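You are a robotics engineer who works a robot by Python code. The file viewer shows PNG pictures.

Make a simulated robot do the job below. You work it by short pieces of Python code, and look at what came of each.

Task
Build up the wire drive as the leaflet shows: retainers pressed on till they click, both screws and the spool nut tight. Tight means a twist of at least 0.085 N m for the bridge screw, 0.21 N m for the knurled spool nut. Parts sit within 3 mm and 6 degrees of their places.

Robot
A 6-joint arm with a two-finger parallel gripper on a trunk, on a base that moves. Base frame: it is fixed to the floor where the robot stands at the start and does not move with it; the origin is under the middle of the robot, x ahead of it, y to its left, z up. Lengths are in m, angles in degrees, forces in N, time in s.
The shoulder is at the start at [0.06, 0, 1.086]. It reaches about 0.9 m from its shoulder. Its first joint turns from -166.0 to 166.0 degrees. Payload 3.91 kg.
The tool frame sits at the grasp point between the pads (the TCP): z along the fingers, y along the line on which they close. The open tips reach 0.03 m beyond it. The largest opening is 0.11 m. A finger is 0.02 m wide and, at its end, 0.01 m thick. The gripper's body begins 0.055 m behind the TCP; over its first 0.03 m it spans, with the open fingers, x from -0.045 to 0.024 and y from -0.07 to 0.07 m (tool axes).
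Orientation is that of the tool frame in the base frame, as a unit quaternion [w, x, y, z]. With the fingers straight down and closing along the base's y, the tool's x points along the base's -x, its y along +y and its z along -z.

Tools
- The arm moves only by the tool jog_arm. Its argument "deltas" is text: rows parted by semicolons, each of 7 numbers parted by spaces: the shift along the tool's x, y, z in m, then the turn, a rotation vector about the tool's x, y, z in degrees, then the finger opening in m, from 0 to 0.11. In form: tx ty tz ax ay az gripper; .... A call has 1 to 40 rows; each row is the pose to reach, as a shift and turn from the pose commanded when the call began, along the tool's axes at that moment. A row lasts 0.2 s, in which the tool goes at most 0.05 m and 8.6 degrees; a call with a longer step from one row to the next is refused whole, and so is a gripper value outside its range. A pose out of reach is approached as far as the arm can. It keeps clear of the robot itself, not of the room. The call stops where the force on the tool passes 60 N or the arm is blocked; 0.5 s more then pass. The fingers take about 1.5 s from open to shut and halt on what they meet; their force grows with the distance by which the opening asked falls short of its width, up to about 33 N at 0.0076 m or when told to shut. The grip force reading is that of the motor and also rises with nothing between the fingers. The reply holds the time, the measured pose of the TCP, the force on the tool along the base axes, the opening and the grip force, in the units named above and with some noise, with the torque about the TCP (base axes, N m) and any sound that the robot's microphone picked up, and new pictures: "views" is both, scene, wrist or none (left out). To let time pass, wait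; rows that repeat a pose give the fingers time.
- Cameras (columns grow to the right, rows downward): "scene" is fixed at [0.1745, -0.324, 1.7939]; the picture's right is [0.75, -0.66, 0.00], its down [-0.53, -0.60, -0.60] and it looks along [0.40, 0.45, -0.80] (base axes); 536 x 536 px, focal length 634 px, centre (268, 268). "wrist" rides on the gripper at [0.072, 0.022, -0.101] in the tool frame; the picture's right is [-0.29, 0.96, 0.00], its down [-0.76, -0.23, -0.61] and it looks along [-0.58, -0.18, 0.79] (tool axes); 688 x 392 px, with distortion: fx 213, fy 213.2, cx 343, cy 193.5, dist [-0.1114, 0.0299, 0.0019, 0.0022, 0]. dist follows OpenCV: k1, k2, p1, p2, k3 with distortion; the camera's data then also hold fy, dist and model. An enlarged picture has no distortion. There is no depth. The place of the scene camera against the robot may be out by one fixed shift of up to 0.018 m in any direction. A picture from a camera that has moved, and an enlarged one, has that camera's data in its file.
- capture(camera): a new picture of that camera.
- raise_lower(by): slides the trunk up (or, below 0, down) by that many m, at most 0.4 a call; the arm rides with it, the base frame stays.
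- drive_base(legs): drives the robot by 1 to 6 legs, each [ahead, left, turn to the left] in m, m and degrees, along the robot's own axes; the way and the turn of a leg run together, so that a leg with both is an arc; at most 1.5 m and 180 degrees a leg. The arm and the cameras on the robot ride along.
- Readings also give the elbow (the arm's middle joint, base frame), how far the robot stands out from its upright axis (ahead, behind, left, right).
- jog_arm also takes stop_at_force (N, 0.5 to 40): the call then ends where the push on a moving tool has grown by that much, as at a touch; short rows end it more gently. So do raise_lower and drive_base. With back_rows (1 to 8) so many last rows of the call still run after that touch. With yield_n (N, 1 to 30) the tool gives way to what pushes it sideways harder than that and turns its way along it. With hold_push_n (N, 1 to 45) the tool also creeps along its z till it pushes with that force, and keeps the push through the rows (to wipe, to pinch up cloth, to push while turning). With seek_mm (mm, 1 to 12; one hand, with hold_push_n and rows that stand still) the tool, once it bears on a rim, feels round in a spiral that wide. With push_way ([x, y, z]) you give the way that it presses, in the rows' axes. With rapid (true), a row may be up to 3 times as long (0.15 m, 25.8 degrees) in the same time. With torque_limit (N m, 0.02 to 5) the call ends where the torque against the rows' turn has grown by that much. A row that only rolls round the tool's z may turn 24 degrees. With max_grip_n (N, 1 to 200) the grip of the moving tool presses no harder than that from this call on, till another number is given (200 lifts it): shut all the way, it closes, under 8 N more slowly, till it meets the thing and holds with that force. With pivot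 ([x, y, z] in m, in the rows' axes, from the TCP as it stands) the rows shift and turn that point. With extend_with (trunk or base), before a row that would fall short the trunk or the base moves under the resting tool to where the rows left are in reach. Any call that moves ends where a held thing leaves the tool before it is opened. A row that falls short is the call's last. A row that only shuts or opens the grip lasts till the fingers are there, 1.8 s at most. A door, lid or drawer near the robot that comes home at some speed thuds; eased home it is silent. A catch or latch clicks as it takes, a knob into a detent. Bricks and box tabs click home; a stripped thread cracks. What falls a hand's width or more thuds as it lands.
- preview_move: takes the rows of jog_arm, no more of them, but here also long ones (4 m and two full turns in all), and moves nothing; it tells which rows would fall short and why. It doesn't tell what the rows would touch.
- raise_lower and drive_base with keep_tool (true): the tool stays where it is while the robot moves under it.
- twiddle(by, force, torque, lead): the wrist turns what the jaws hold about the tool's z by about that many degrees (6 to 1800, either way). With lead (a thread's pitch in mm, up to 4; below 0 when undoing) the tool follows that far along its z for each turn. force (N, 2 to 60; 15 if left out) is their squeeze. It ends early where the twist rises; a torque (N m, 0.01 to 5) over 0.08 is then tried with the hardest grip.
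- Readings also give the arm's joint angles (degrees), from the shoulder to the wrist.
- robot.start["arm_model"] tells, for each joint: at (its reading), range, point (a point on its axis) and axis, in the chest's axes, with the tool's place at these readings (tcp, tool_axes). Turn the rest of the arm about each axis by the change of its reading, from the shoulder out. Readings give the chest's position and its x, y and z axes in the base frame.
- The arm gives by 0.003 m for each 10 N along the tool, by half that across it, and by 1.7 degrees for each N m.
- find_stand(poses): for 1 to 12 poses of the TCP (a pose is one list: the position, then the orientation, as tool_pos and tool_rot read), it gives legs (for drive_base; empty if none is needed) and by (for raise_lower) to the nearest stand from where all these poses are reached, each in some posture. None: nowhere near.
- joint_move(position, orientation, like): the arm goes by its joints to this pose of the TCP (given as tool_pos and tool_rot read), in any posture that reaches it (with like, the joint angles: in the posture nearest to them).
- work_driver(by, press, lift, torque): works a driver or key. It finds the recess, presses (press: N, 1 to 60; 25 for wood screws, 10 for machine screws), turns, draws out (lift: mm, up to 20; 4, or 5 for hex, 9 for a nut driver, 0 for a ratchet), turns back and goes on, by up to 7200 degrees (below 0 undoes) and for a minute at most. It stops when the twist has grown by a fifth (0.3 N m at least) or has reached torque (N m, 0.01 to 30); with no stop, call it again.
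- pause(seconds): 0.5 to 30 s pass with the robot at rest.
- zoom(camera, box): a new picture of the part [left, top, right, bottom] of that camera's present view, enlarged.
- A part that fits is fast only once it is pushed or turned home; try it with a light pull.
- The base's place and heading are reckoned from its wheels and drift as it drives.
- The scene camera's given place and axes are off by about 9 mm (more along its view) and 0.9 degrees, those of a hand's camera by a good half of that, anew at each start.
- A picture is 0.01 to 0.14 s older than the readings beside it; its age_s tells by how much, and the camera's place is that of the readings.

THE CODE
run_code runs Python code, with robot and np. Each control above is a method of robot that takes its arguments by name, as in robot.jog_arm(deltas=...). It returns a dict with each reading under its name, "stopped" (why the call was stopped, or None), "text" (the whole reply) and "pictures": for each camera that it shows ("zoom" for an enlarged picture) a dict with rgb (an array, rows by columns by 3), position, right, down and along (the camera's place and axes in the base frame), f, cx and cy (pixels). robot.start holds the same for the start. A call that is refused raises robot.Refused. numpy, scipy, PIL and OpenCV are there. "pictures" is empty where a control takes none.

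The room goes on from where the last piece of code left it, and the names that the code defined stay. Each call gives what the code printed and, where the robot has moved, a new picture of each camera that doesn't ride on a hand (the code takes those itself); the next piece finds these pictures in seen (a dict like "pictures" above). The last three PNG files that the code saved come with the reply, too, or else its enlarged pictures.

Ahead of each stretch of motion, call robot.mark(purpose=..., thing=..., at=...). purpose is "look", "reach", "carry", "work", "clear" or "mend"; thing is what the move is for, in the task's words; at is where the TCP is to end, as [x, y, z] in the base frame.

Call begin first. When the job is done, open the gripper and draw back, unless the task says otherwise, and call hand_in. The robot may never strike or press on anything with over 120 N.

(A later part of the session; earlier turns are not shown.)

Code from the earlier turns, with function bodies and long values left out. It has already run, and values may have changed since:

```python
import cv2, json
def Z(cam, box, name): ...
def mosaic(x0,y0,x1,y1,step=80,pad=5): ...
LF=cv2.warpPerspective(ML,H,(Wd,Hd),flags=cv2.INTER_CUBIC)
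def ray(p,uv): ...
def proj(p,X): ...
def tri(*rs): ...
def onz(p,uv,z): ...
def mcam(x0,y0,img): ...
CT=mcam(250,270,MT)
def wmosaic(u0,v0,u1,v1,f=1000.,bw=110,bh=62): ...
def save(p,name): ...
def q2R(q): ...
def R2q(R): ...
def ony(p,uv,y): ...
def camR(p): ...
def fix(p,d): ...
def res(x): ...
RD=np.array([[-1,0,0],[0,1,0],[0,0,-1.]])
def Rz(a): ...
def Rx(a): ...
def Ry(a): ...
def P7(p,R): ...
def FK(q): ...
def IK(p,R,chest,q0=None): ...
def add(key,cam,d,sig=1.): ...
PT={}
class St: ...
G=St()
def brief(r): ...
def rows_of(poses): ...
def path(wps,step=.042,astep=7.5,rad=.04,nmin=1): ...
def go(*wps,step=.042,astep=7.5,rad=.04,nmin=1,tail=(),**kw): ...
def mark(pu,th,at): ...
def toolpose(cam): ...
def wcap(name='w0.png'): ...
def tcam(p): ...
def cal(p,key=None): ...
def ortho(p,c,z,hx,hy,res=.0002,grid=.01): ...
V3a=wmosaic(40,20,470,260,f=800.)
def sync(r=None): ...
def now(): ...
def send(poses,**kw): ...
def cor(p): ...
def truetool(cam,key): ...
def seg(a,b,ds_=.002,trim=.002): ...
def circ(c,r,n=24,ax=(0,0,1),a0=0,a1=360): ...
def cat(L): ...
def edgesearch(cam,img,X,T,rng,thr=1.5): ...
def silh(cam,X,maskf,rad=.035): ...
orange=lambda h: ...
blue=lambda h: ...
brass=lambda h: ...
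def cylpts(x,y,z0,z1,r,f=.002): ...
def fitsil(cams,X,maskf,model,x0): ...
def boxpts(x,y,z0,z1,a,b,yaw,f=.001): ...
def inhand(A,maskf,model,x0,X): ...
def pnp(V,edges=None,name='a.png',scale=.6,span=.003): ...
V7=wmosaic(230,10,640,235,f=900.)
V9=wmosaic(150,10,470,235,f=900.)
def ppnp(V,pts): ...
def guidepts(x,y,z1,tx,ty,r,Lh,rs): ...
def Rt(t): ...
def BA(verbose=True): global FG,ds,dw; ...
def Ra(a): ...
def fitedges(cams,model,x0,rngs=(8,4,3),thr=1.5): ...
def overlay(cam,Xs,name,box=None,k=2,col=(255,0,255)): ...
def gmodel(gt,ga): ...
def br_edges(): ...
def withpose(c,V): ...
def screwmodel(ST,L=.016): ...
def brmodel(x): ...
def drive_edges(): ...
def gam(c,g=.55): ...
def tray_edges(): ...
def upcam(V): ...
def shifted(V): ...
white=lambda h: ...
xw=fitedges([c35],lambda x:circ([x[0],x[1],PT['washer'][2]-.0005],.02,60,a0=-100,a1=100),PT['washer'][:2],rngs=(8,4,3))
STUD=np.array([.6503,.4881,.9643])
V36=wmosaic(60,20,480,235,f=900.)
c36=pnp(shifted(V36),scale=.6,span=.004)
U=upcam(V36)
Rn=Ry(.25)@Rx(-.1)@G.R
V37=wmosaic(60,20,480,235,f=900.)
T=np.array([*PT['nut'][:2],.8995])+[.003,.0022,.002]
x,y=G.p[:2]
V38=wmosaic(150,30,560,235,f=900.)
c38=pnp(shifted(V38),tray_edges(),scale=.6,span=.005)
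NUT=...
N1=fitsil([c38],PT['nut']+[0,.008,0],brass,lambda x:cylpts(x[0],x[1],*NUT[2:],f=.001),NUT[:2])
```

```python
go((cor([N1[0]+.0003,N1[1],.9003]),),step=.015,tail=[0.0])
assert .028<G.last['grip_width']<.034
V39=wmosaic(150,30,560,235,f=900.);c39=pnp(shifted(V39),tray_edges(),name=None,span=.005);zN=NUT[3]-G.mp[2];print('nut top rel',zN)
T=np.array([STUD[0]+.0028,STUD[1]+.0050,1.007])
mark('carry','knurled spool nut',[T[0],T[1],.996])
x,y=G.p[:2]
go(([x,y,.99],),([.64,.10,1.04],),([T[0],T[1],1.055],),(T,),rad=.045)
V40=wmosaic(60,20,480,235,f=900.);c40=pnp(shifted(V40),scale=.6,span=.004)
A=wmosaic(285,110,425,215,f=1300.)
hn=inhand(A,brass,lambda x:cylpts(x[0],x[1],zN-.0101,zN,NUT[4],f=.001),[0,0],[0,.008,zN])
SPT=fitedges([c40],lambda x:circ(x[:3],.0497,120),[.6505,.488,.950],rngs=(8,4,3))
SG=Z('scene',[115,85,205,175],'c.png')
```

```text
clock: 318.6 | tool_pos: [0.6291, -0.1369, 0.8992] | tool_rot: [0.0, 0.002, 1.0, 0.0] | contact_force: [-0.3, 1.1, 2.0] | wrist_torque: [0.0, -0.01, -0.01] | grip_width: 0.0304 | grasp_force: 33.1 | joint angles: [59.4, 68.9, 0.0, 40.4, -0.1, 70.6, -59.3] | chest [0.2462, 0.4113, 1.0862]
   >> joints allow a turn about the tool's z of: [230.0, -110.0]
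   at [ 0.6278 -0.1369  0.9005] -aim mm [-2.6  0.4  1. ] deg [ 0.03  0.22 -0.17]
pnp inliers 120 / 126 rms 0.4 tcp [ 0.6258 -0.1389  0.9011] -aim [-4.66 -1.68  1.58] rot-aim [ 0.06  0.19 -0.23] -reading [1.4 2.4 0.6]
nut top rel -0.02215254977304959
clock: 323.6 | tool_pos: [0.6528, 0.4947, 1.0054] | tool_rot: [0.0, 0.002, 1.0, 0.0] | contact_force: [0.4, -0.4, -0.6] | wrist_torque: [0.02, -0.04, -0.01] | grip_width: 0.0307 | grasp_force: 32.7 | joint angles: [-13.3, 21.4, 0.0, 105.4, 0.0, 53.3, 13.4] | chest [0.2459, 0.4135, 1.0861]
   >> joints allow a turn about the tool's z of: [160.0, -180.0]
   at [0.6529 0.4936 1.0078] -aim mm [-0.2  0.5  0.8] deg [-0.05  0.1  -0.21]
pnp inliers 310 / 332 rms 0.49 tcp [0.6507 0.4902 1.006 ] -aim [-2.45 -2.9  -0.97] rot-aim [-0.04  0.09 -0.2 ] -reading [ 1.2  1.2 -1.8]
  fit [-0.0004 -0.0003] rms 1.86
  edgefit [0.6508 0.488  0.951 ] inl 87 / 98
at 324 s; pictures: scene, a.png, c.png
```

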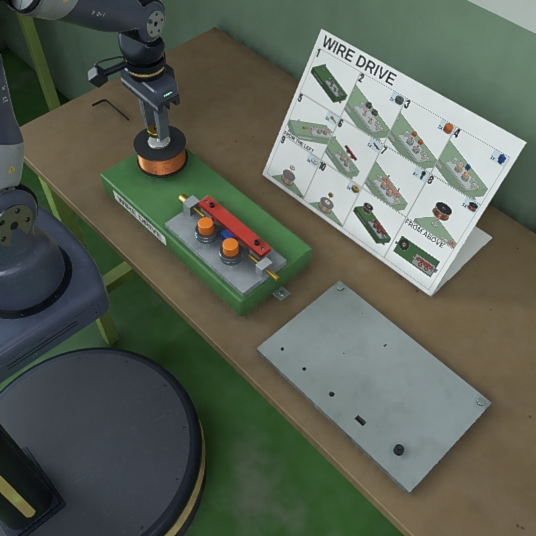

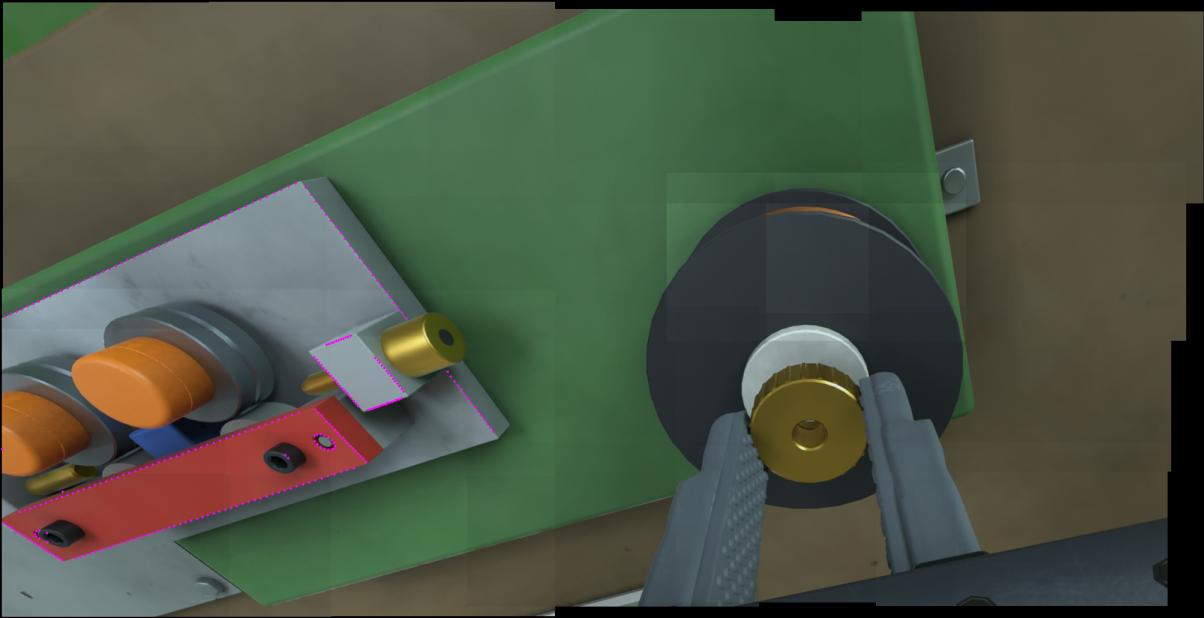

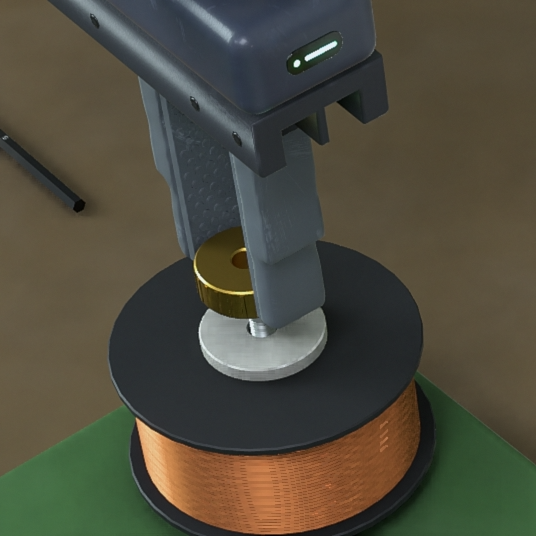

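```python
r=go((cor([.6509,.4883,1.0048]),),(cor([.6509,.4883,.994]),),step=.0025,rad=.0005,stop_at_force=3.5)
V41=wmosaic(60,20,480,235,f=900.);c41=pnp(shifted(V41),scale=.6,span=.004)
SG=Z('scene',[115,85,205,175],'c.png')
```

```text
clock: 325.2 | tool_pos: [0.6542, 0.4925, 1.0002] | tool_rot: [0.0, 0.002, 1.0, -0.001] | contact_force: [0.3, 0.6, -2.2] | wrist_torque: [-0.01, 0.01, -0.05] | grip_width: 0.0307 | grasp_force: 33.2 | joint angles: [-13.0, 22.2, 0.0, 105.7, 0.0, 52.1, 13.1] | chest [0.246, 0.4136, 1.086]
   >> joints allow a turn about the tool's z of: [160.0, -180.0]
   >> stopped in row 6: the force on the tool changed by as much as was asked; the commanded pose now lies on the row's line, as far along as the tool got
   STOPPED: stopped in row 6: the force on the tool changed by as much as was asked; the commanded pose now lies on the row's line, as far along as the tool got
   at [0.6542 0.4924 0.9996] -aim mm [0.9 1.2 4.7] deg [-0.07  0.06 -0.19]
pnp inliers 296 / 322 rms 0.5 tcp [0.6515 0.4881 0.9996] -aim [-2.69 -4.34 -0.07] rot-aim [ 0.01 -0.01 -0.  ] -reading [ 0.8  0.2 -0.1]
at 325 s; pictures: scene, a.png, c.png
```

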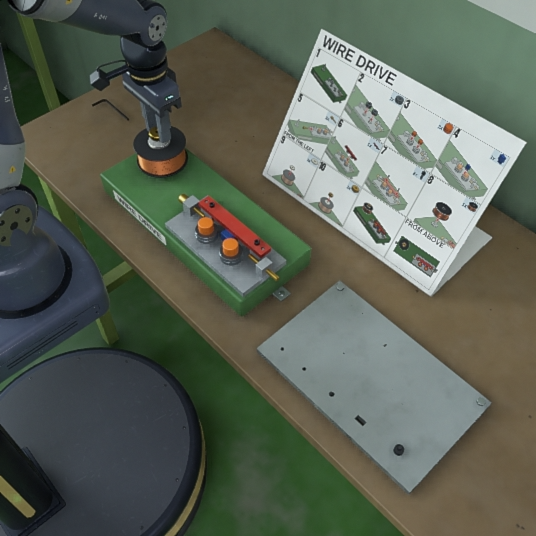

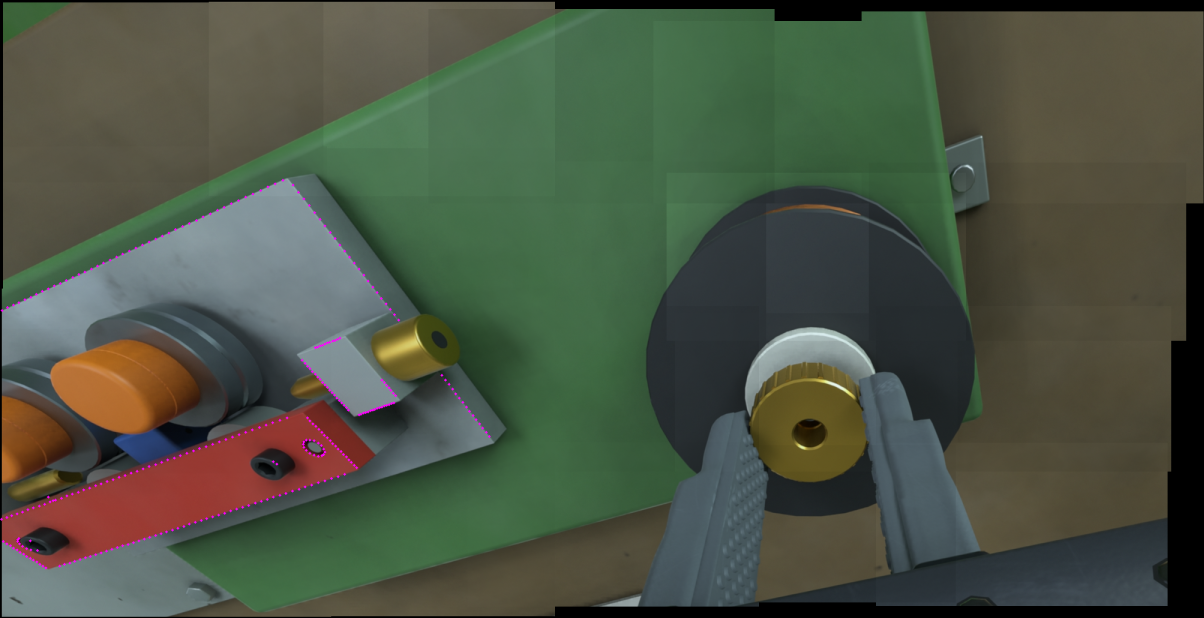

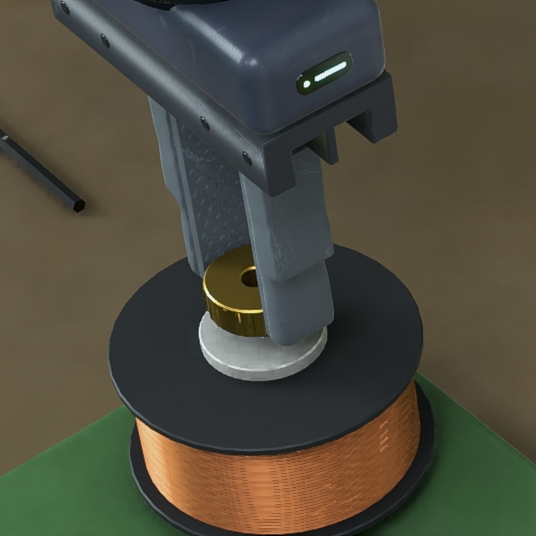

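```python
mark('work','knurled spool nut',[G.p[0],G.p[1],.9945])
Rs=G.R;p0=G.p.copy()
angs=[8,26,48,70,92,114,132,140]
r=send([(p0+[-.0003,0,-.0008-.00125*a/360],Rs@Rz(a),0.0) for a in angs],torque_limit=.15)
if not r['stopped']:
    r=robot.twiddle(by=1800,force=20,torque=.30,lead=1.25);brief(r);G.last=r;sync();print(G.p)
V42=wmosaic(200,20,520,235,f=900.);save(cv2.resize(V42['rgb'],None,fx=.7,fy=.7,interpolation=cv2.INTER_AREA),'a.png')
SG=Z('scene',[115,85,205,175],'c.png')
```

```text
clock: 327.2 | tool_pos: [0.652, 0.4909, 0.9988] | tool_rot: [0.0, 0.941, 0.338, -0.006] | contact_force: [-5.8, -2.4, 1.8] | wrist_torque: [-0.1, 0.07, 0.05] | grip_width: 0.0303 | grasp_force: 33.4 | joint angles: [-12.9, 22.4, 0.0, 105.7, 0.0, 52.6, 153.2] | chest [0.2451, 0.4127, 1.0864]
   >> joints allow a turn about the tool's z of: [20.0, -320.0]
   at [0.6503 0.4922 1.0001] -aim mm [-3.6 -0.3  1.7] deg [-0.14  0.47 -0.29]
clock: 386.9 | tool_pos: [0.6516, 0.4927, 0.9908] | tool_rot: [-0.004, -0.454, 0.891, -0.007] | contact_force: [0.6, 0.1, 0.9] | wrist_torque: [0.01, -0.02, 0.01] | grip_width: 0.0474 | grasp_force: 0.0 | joint angles: [-13.5, 23.0, 0.0, 106.4, -1.0, 50.8, -40.0] | chest [0.2453, 0.4134, 1.0868]
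   >> mean force: [-0.24, 0.75, 0.4]
   >> fingers rolled: 1301.0
   >> strokes: 10
   >> stopped: the twist at the wrist rose to the torque asked for
[0.6513 0.4921 0.9929]
at 387 s; pictures: scene, a.png, c.png
```

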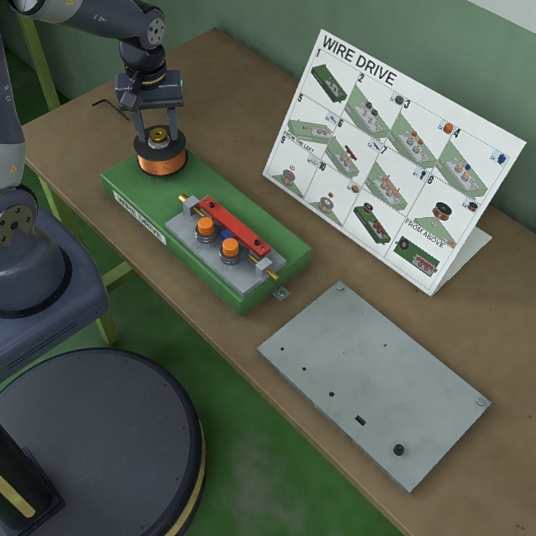

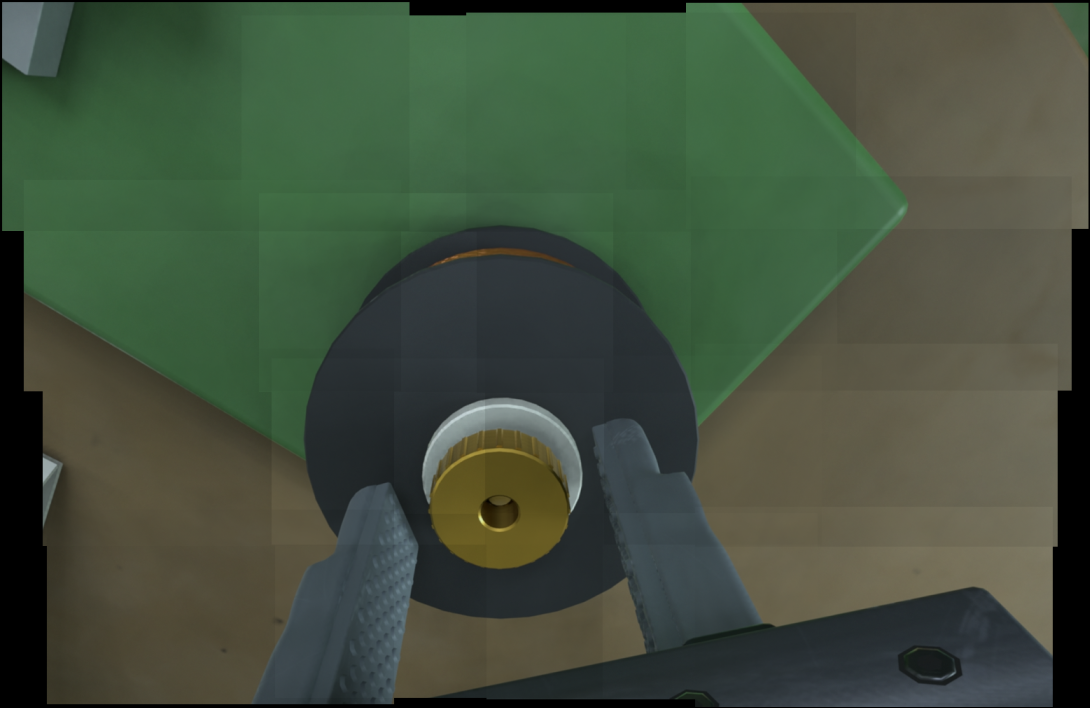

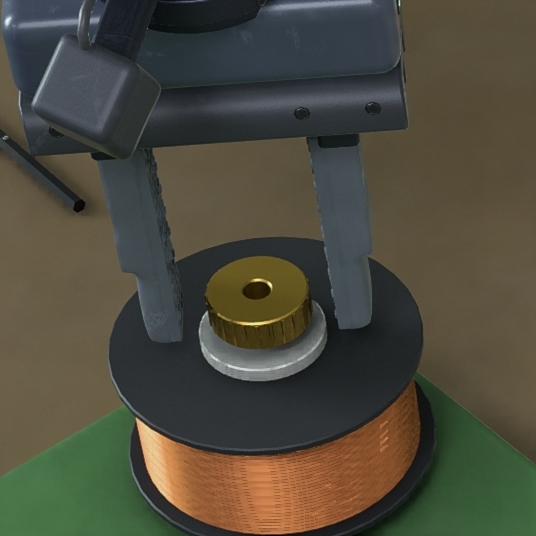

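```python
SMn=cal(mcam(125,110,mosaic(125,110,205,190)))
cw=cal(shifted(V42))
def zfit(c,r,z0,a0,a1,xy=(.6505,.4881),thr=1.5):
    return fitedges([c],lambda x:circ([xy[0]+x[1]*.87,xy[1]-x[1]*.5,x[0]],r,60,a0=a0,a1=a1),[z0,0],rngs=(5,3,2),thr=thr)
print('nut top');zfit(SMn,.0156,.972,-10,130);print('nut hole');zfit(SMn,.0045,.972,0,360)
print('washer top');zfit(SMn,.0197,.956,170,310);print('washer bottom');zfit(SMn,.0197,.9515,170,310);print('spool top');zfit(SMn,.0495,.951,-10,130)
# wrist: spool rim gives the hand's place, then washer and nut heights on the same axis
s_=fitedges([cw],lambda x:circ(x[:3],.0497,120),[.649,.488,.951],rngs=(14,8,4,3))
w_=fitedges([cw],lambda x:circ(x[:3],.02,80,a0=110,a1=320),[s_[0],s_[1],s_[2]+.002],rngs=(6,4,3))
n_=fitedges([cw],lambda x:circ(x[:3],.0156,80),[s_[0],s_[1],s_[2]+.021],rngs=(6,4,3))
overlay(SMn,[circ([.6505,.4881,.9722],.0156,40)[0],circ([.6505,.4881,.956],.0197,40)[0],circ([.6505,.4881,.951],.0497,80)[0],circ([.6505,.4881,.907],.0497,80)[0]],'a.png',k=2)
save(cv2.resize(LF[1035:1465,516:1470],None,fx=1.6,fy=1.6,interpolation=cv2.INTER_CUBIC),'b.png')
```

```text
nut top
  edgefit [ 0.9737 -0.    ] inl 60 / 60
nut hole
  edgefit [0.9732 0.0002] inl 45 / 55
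washer top
  edgefit [ 0.9575 -0.0002] inl 49 / 49
washer bottom
  edgefit [ 0.9534 -0.0003] inl 60 / 60
spool top
  edgefit [ 0.9523 -0.0001] inl 45 / 45
  edgefit [0.6487 0.488  0.9516] inl 73 / 92
  edgefit [0.6488 0.4886 0.9529] inl 63 / 72
  edgefit [0.6476 0.487  0.9752] inl 68 / 74
at 387 s; pictures: a.png, b.png
```

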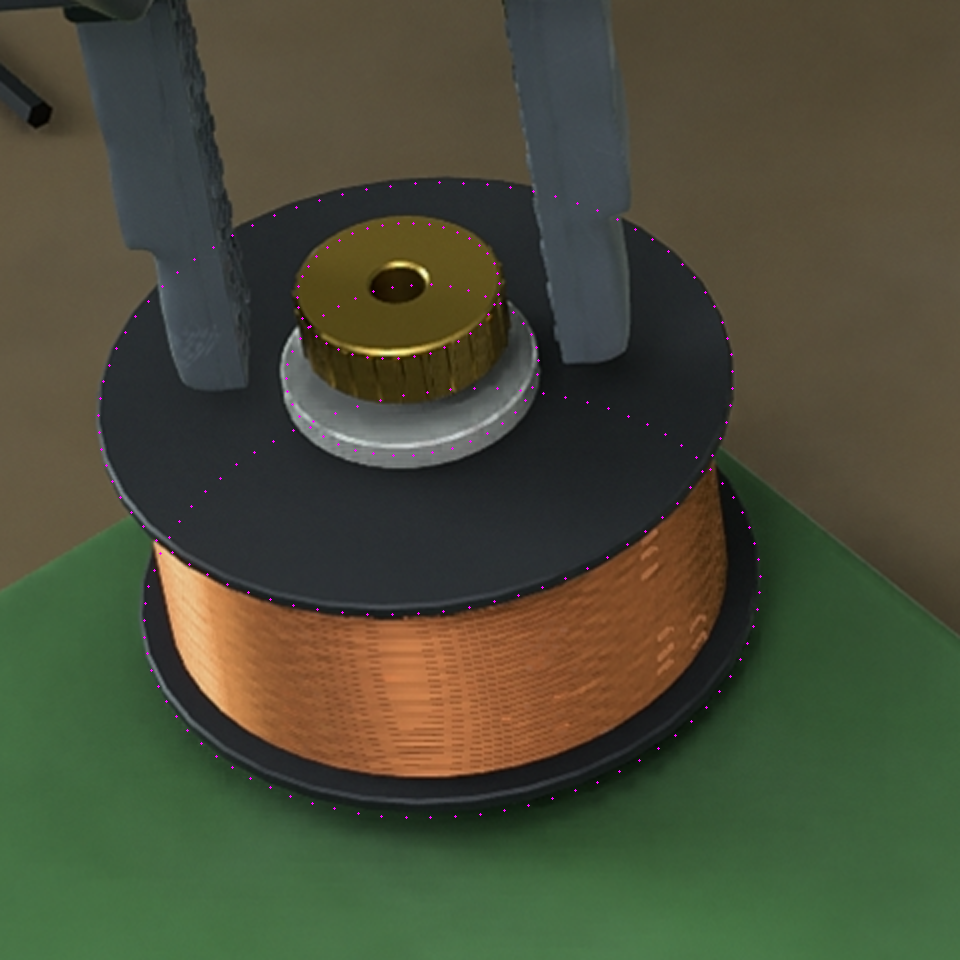

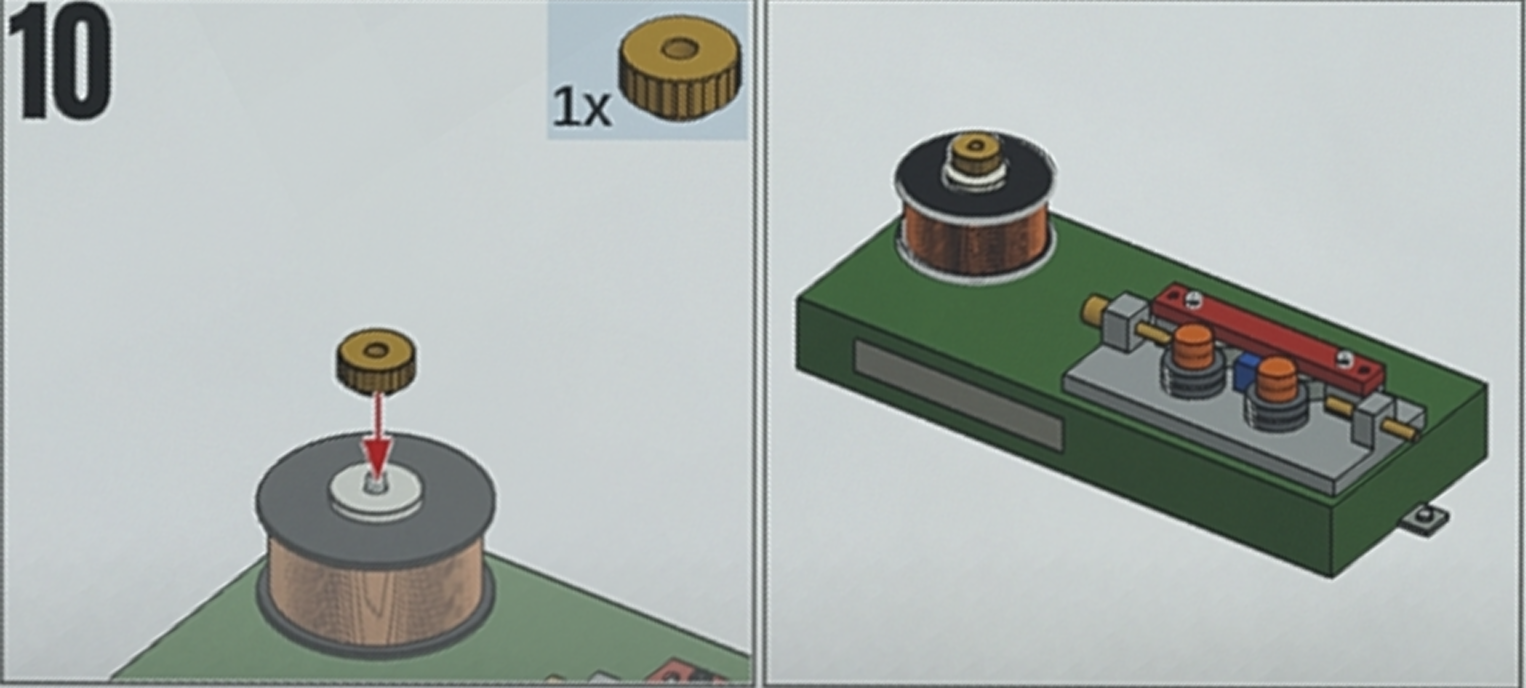

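```python
x,y=G.p[:2]
mark('clear','knurled spool nut',[.60,.50,1.15])
go(([x,y,1.06],None,.07),([.60,.50,1.15],),rad=.03)
MF=mcam(85,90,mosaic(85,90,325,325));save(MF,'a.png')
c=cal(MF)
for n in('shaftL','shaftR'):
    print(n,PT[n]);fitsil([c],PT[n],orange,lambda x:cylpts(PT[n][0]+.8*x[1],PT[n][1]-.6*x[1],x[0],x[0]+.0178,.0128),[.933,0])
```

```text
clock: 388.7 | tool_pos: [0.5994, 0.4999, 1.1509] | tool_rot: [-0.003, -0.455, 0.891, -0.006] | contact_force: [0.2, 1.0, 0.1] | wrist_torque: [-0.02, 0.01, -0.01] | grip_width: 0.0696 | grasp_force: 0.1 | joint angles: [-17.2, 2.3, 0.0, 99.2, -0.8, 78.7, -36.8] | chest [0.2449, 0.4133, 1.0868]
   >> joints allow a turn about the tool's z of: [210.0, -130.0]
   at [0.6002 0.5017 1.1505] -aim mm [0.2 1.7 0.5] deg [-0.02  0.07 -0.  ]
shaftL [0.5903 0.2744 0.9418]
  fit [ 0.934  -0.0002] rms 1.31
shaftR [0.5916 0.2106 0.9418]
  fit [ 0.9339 -0.0002] rms 1.19
at 389 s; pictures: scene, a.png
```

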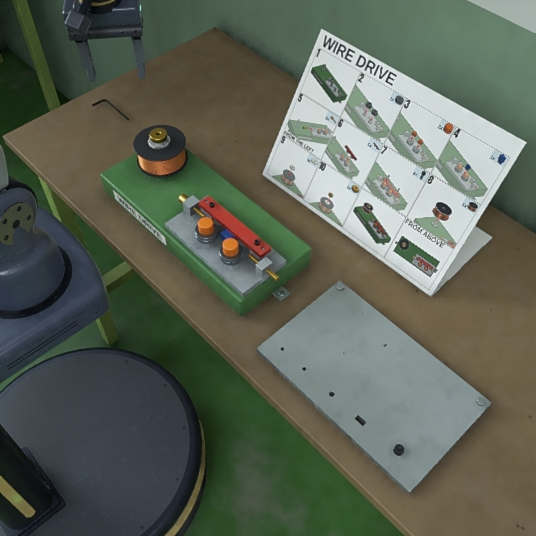

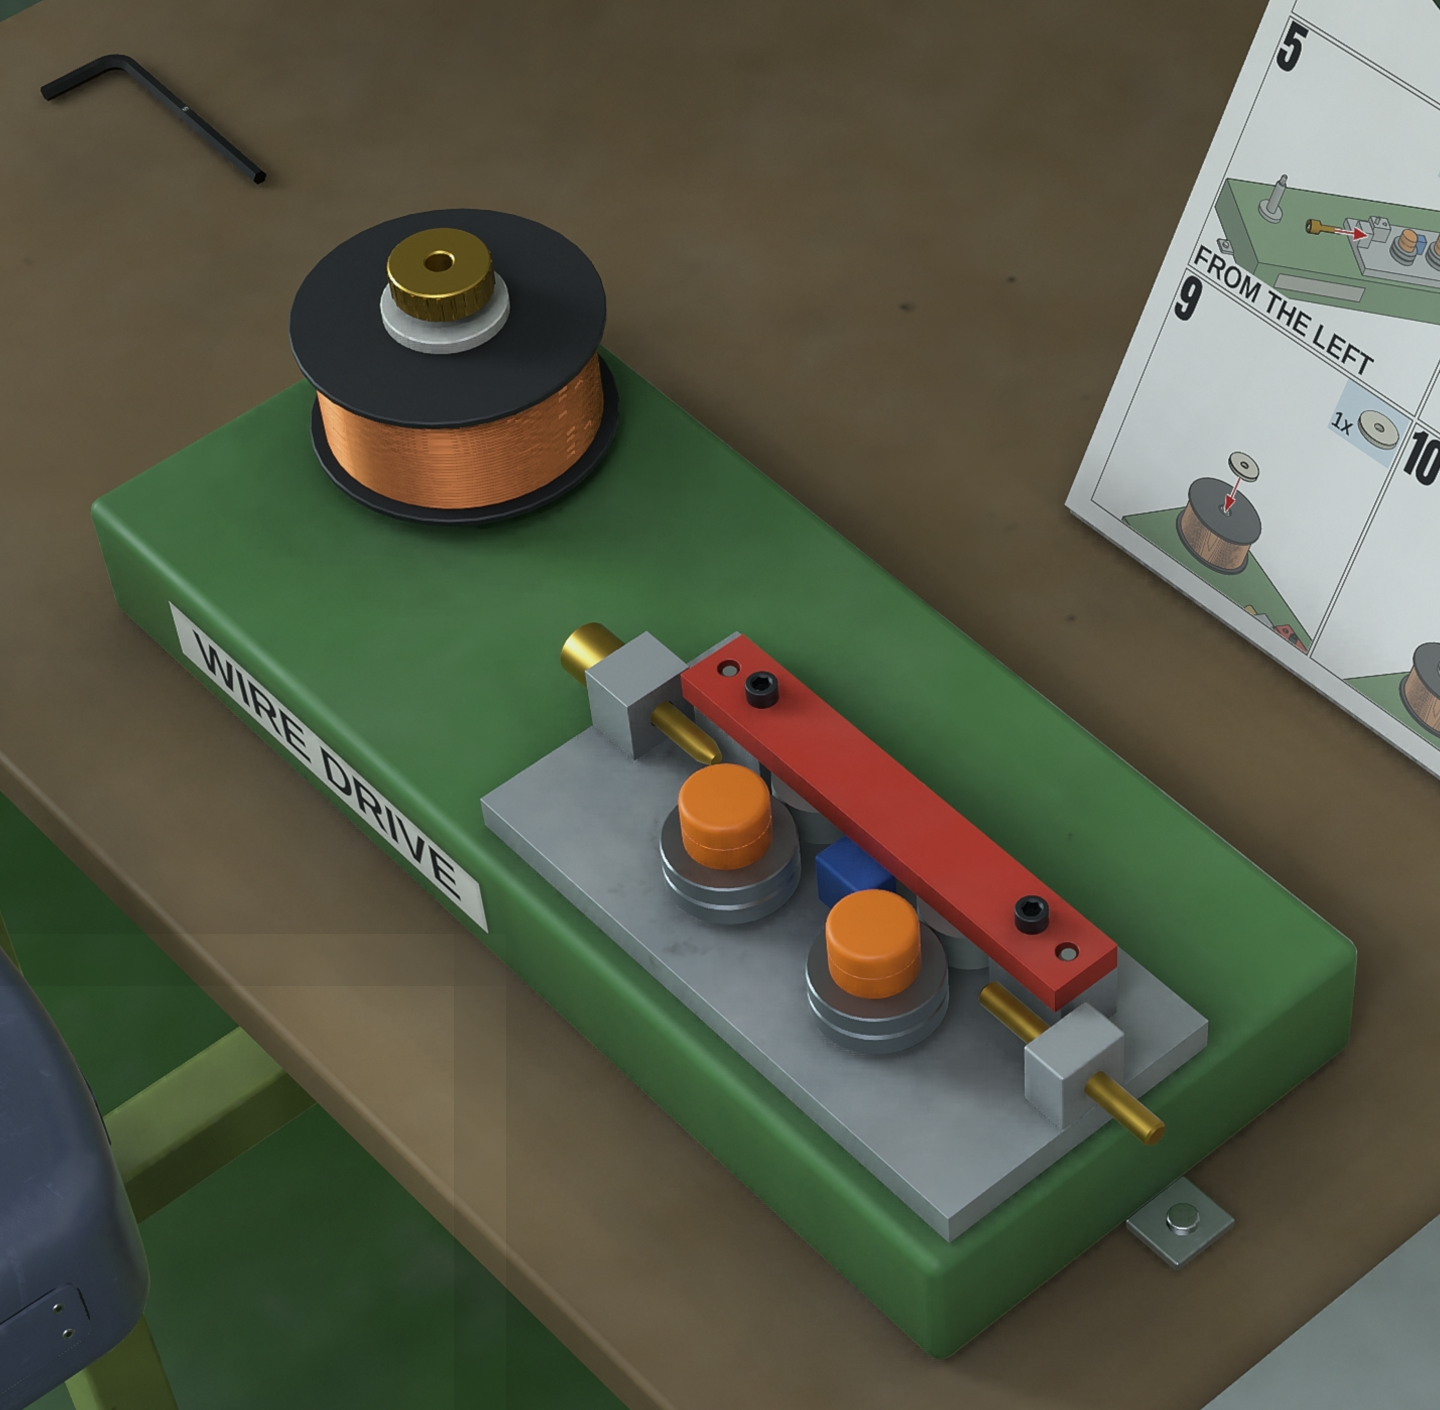

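Request:
hand_in()

```text
Handed in.
```

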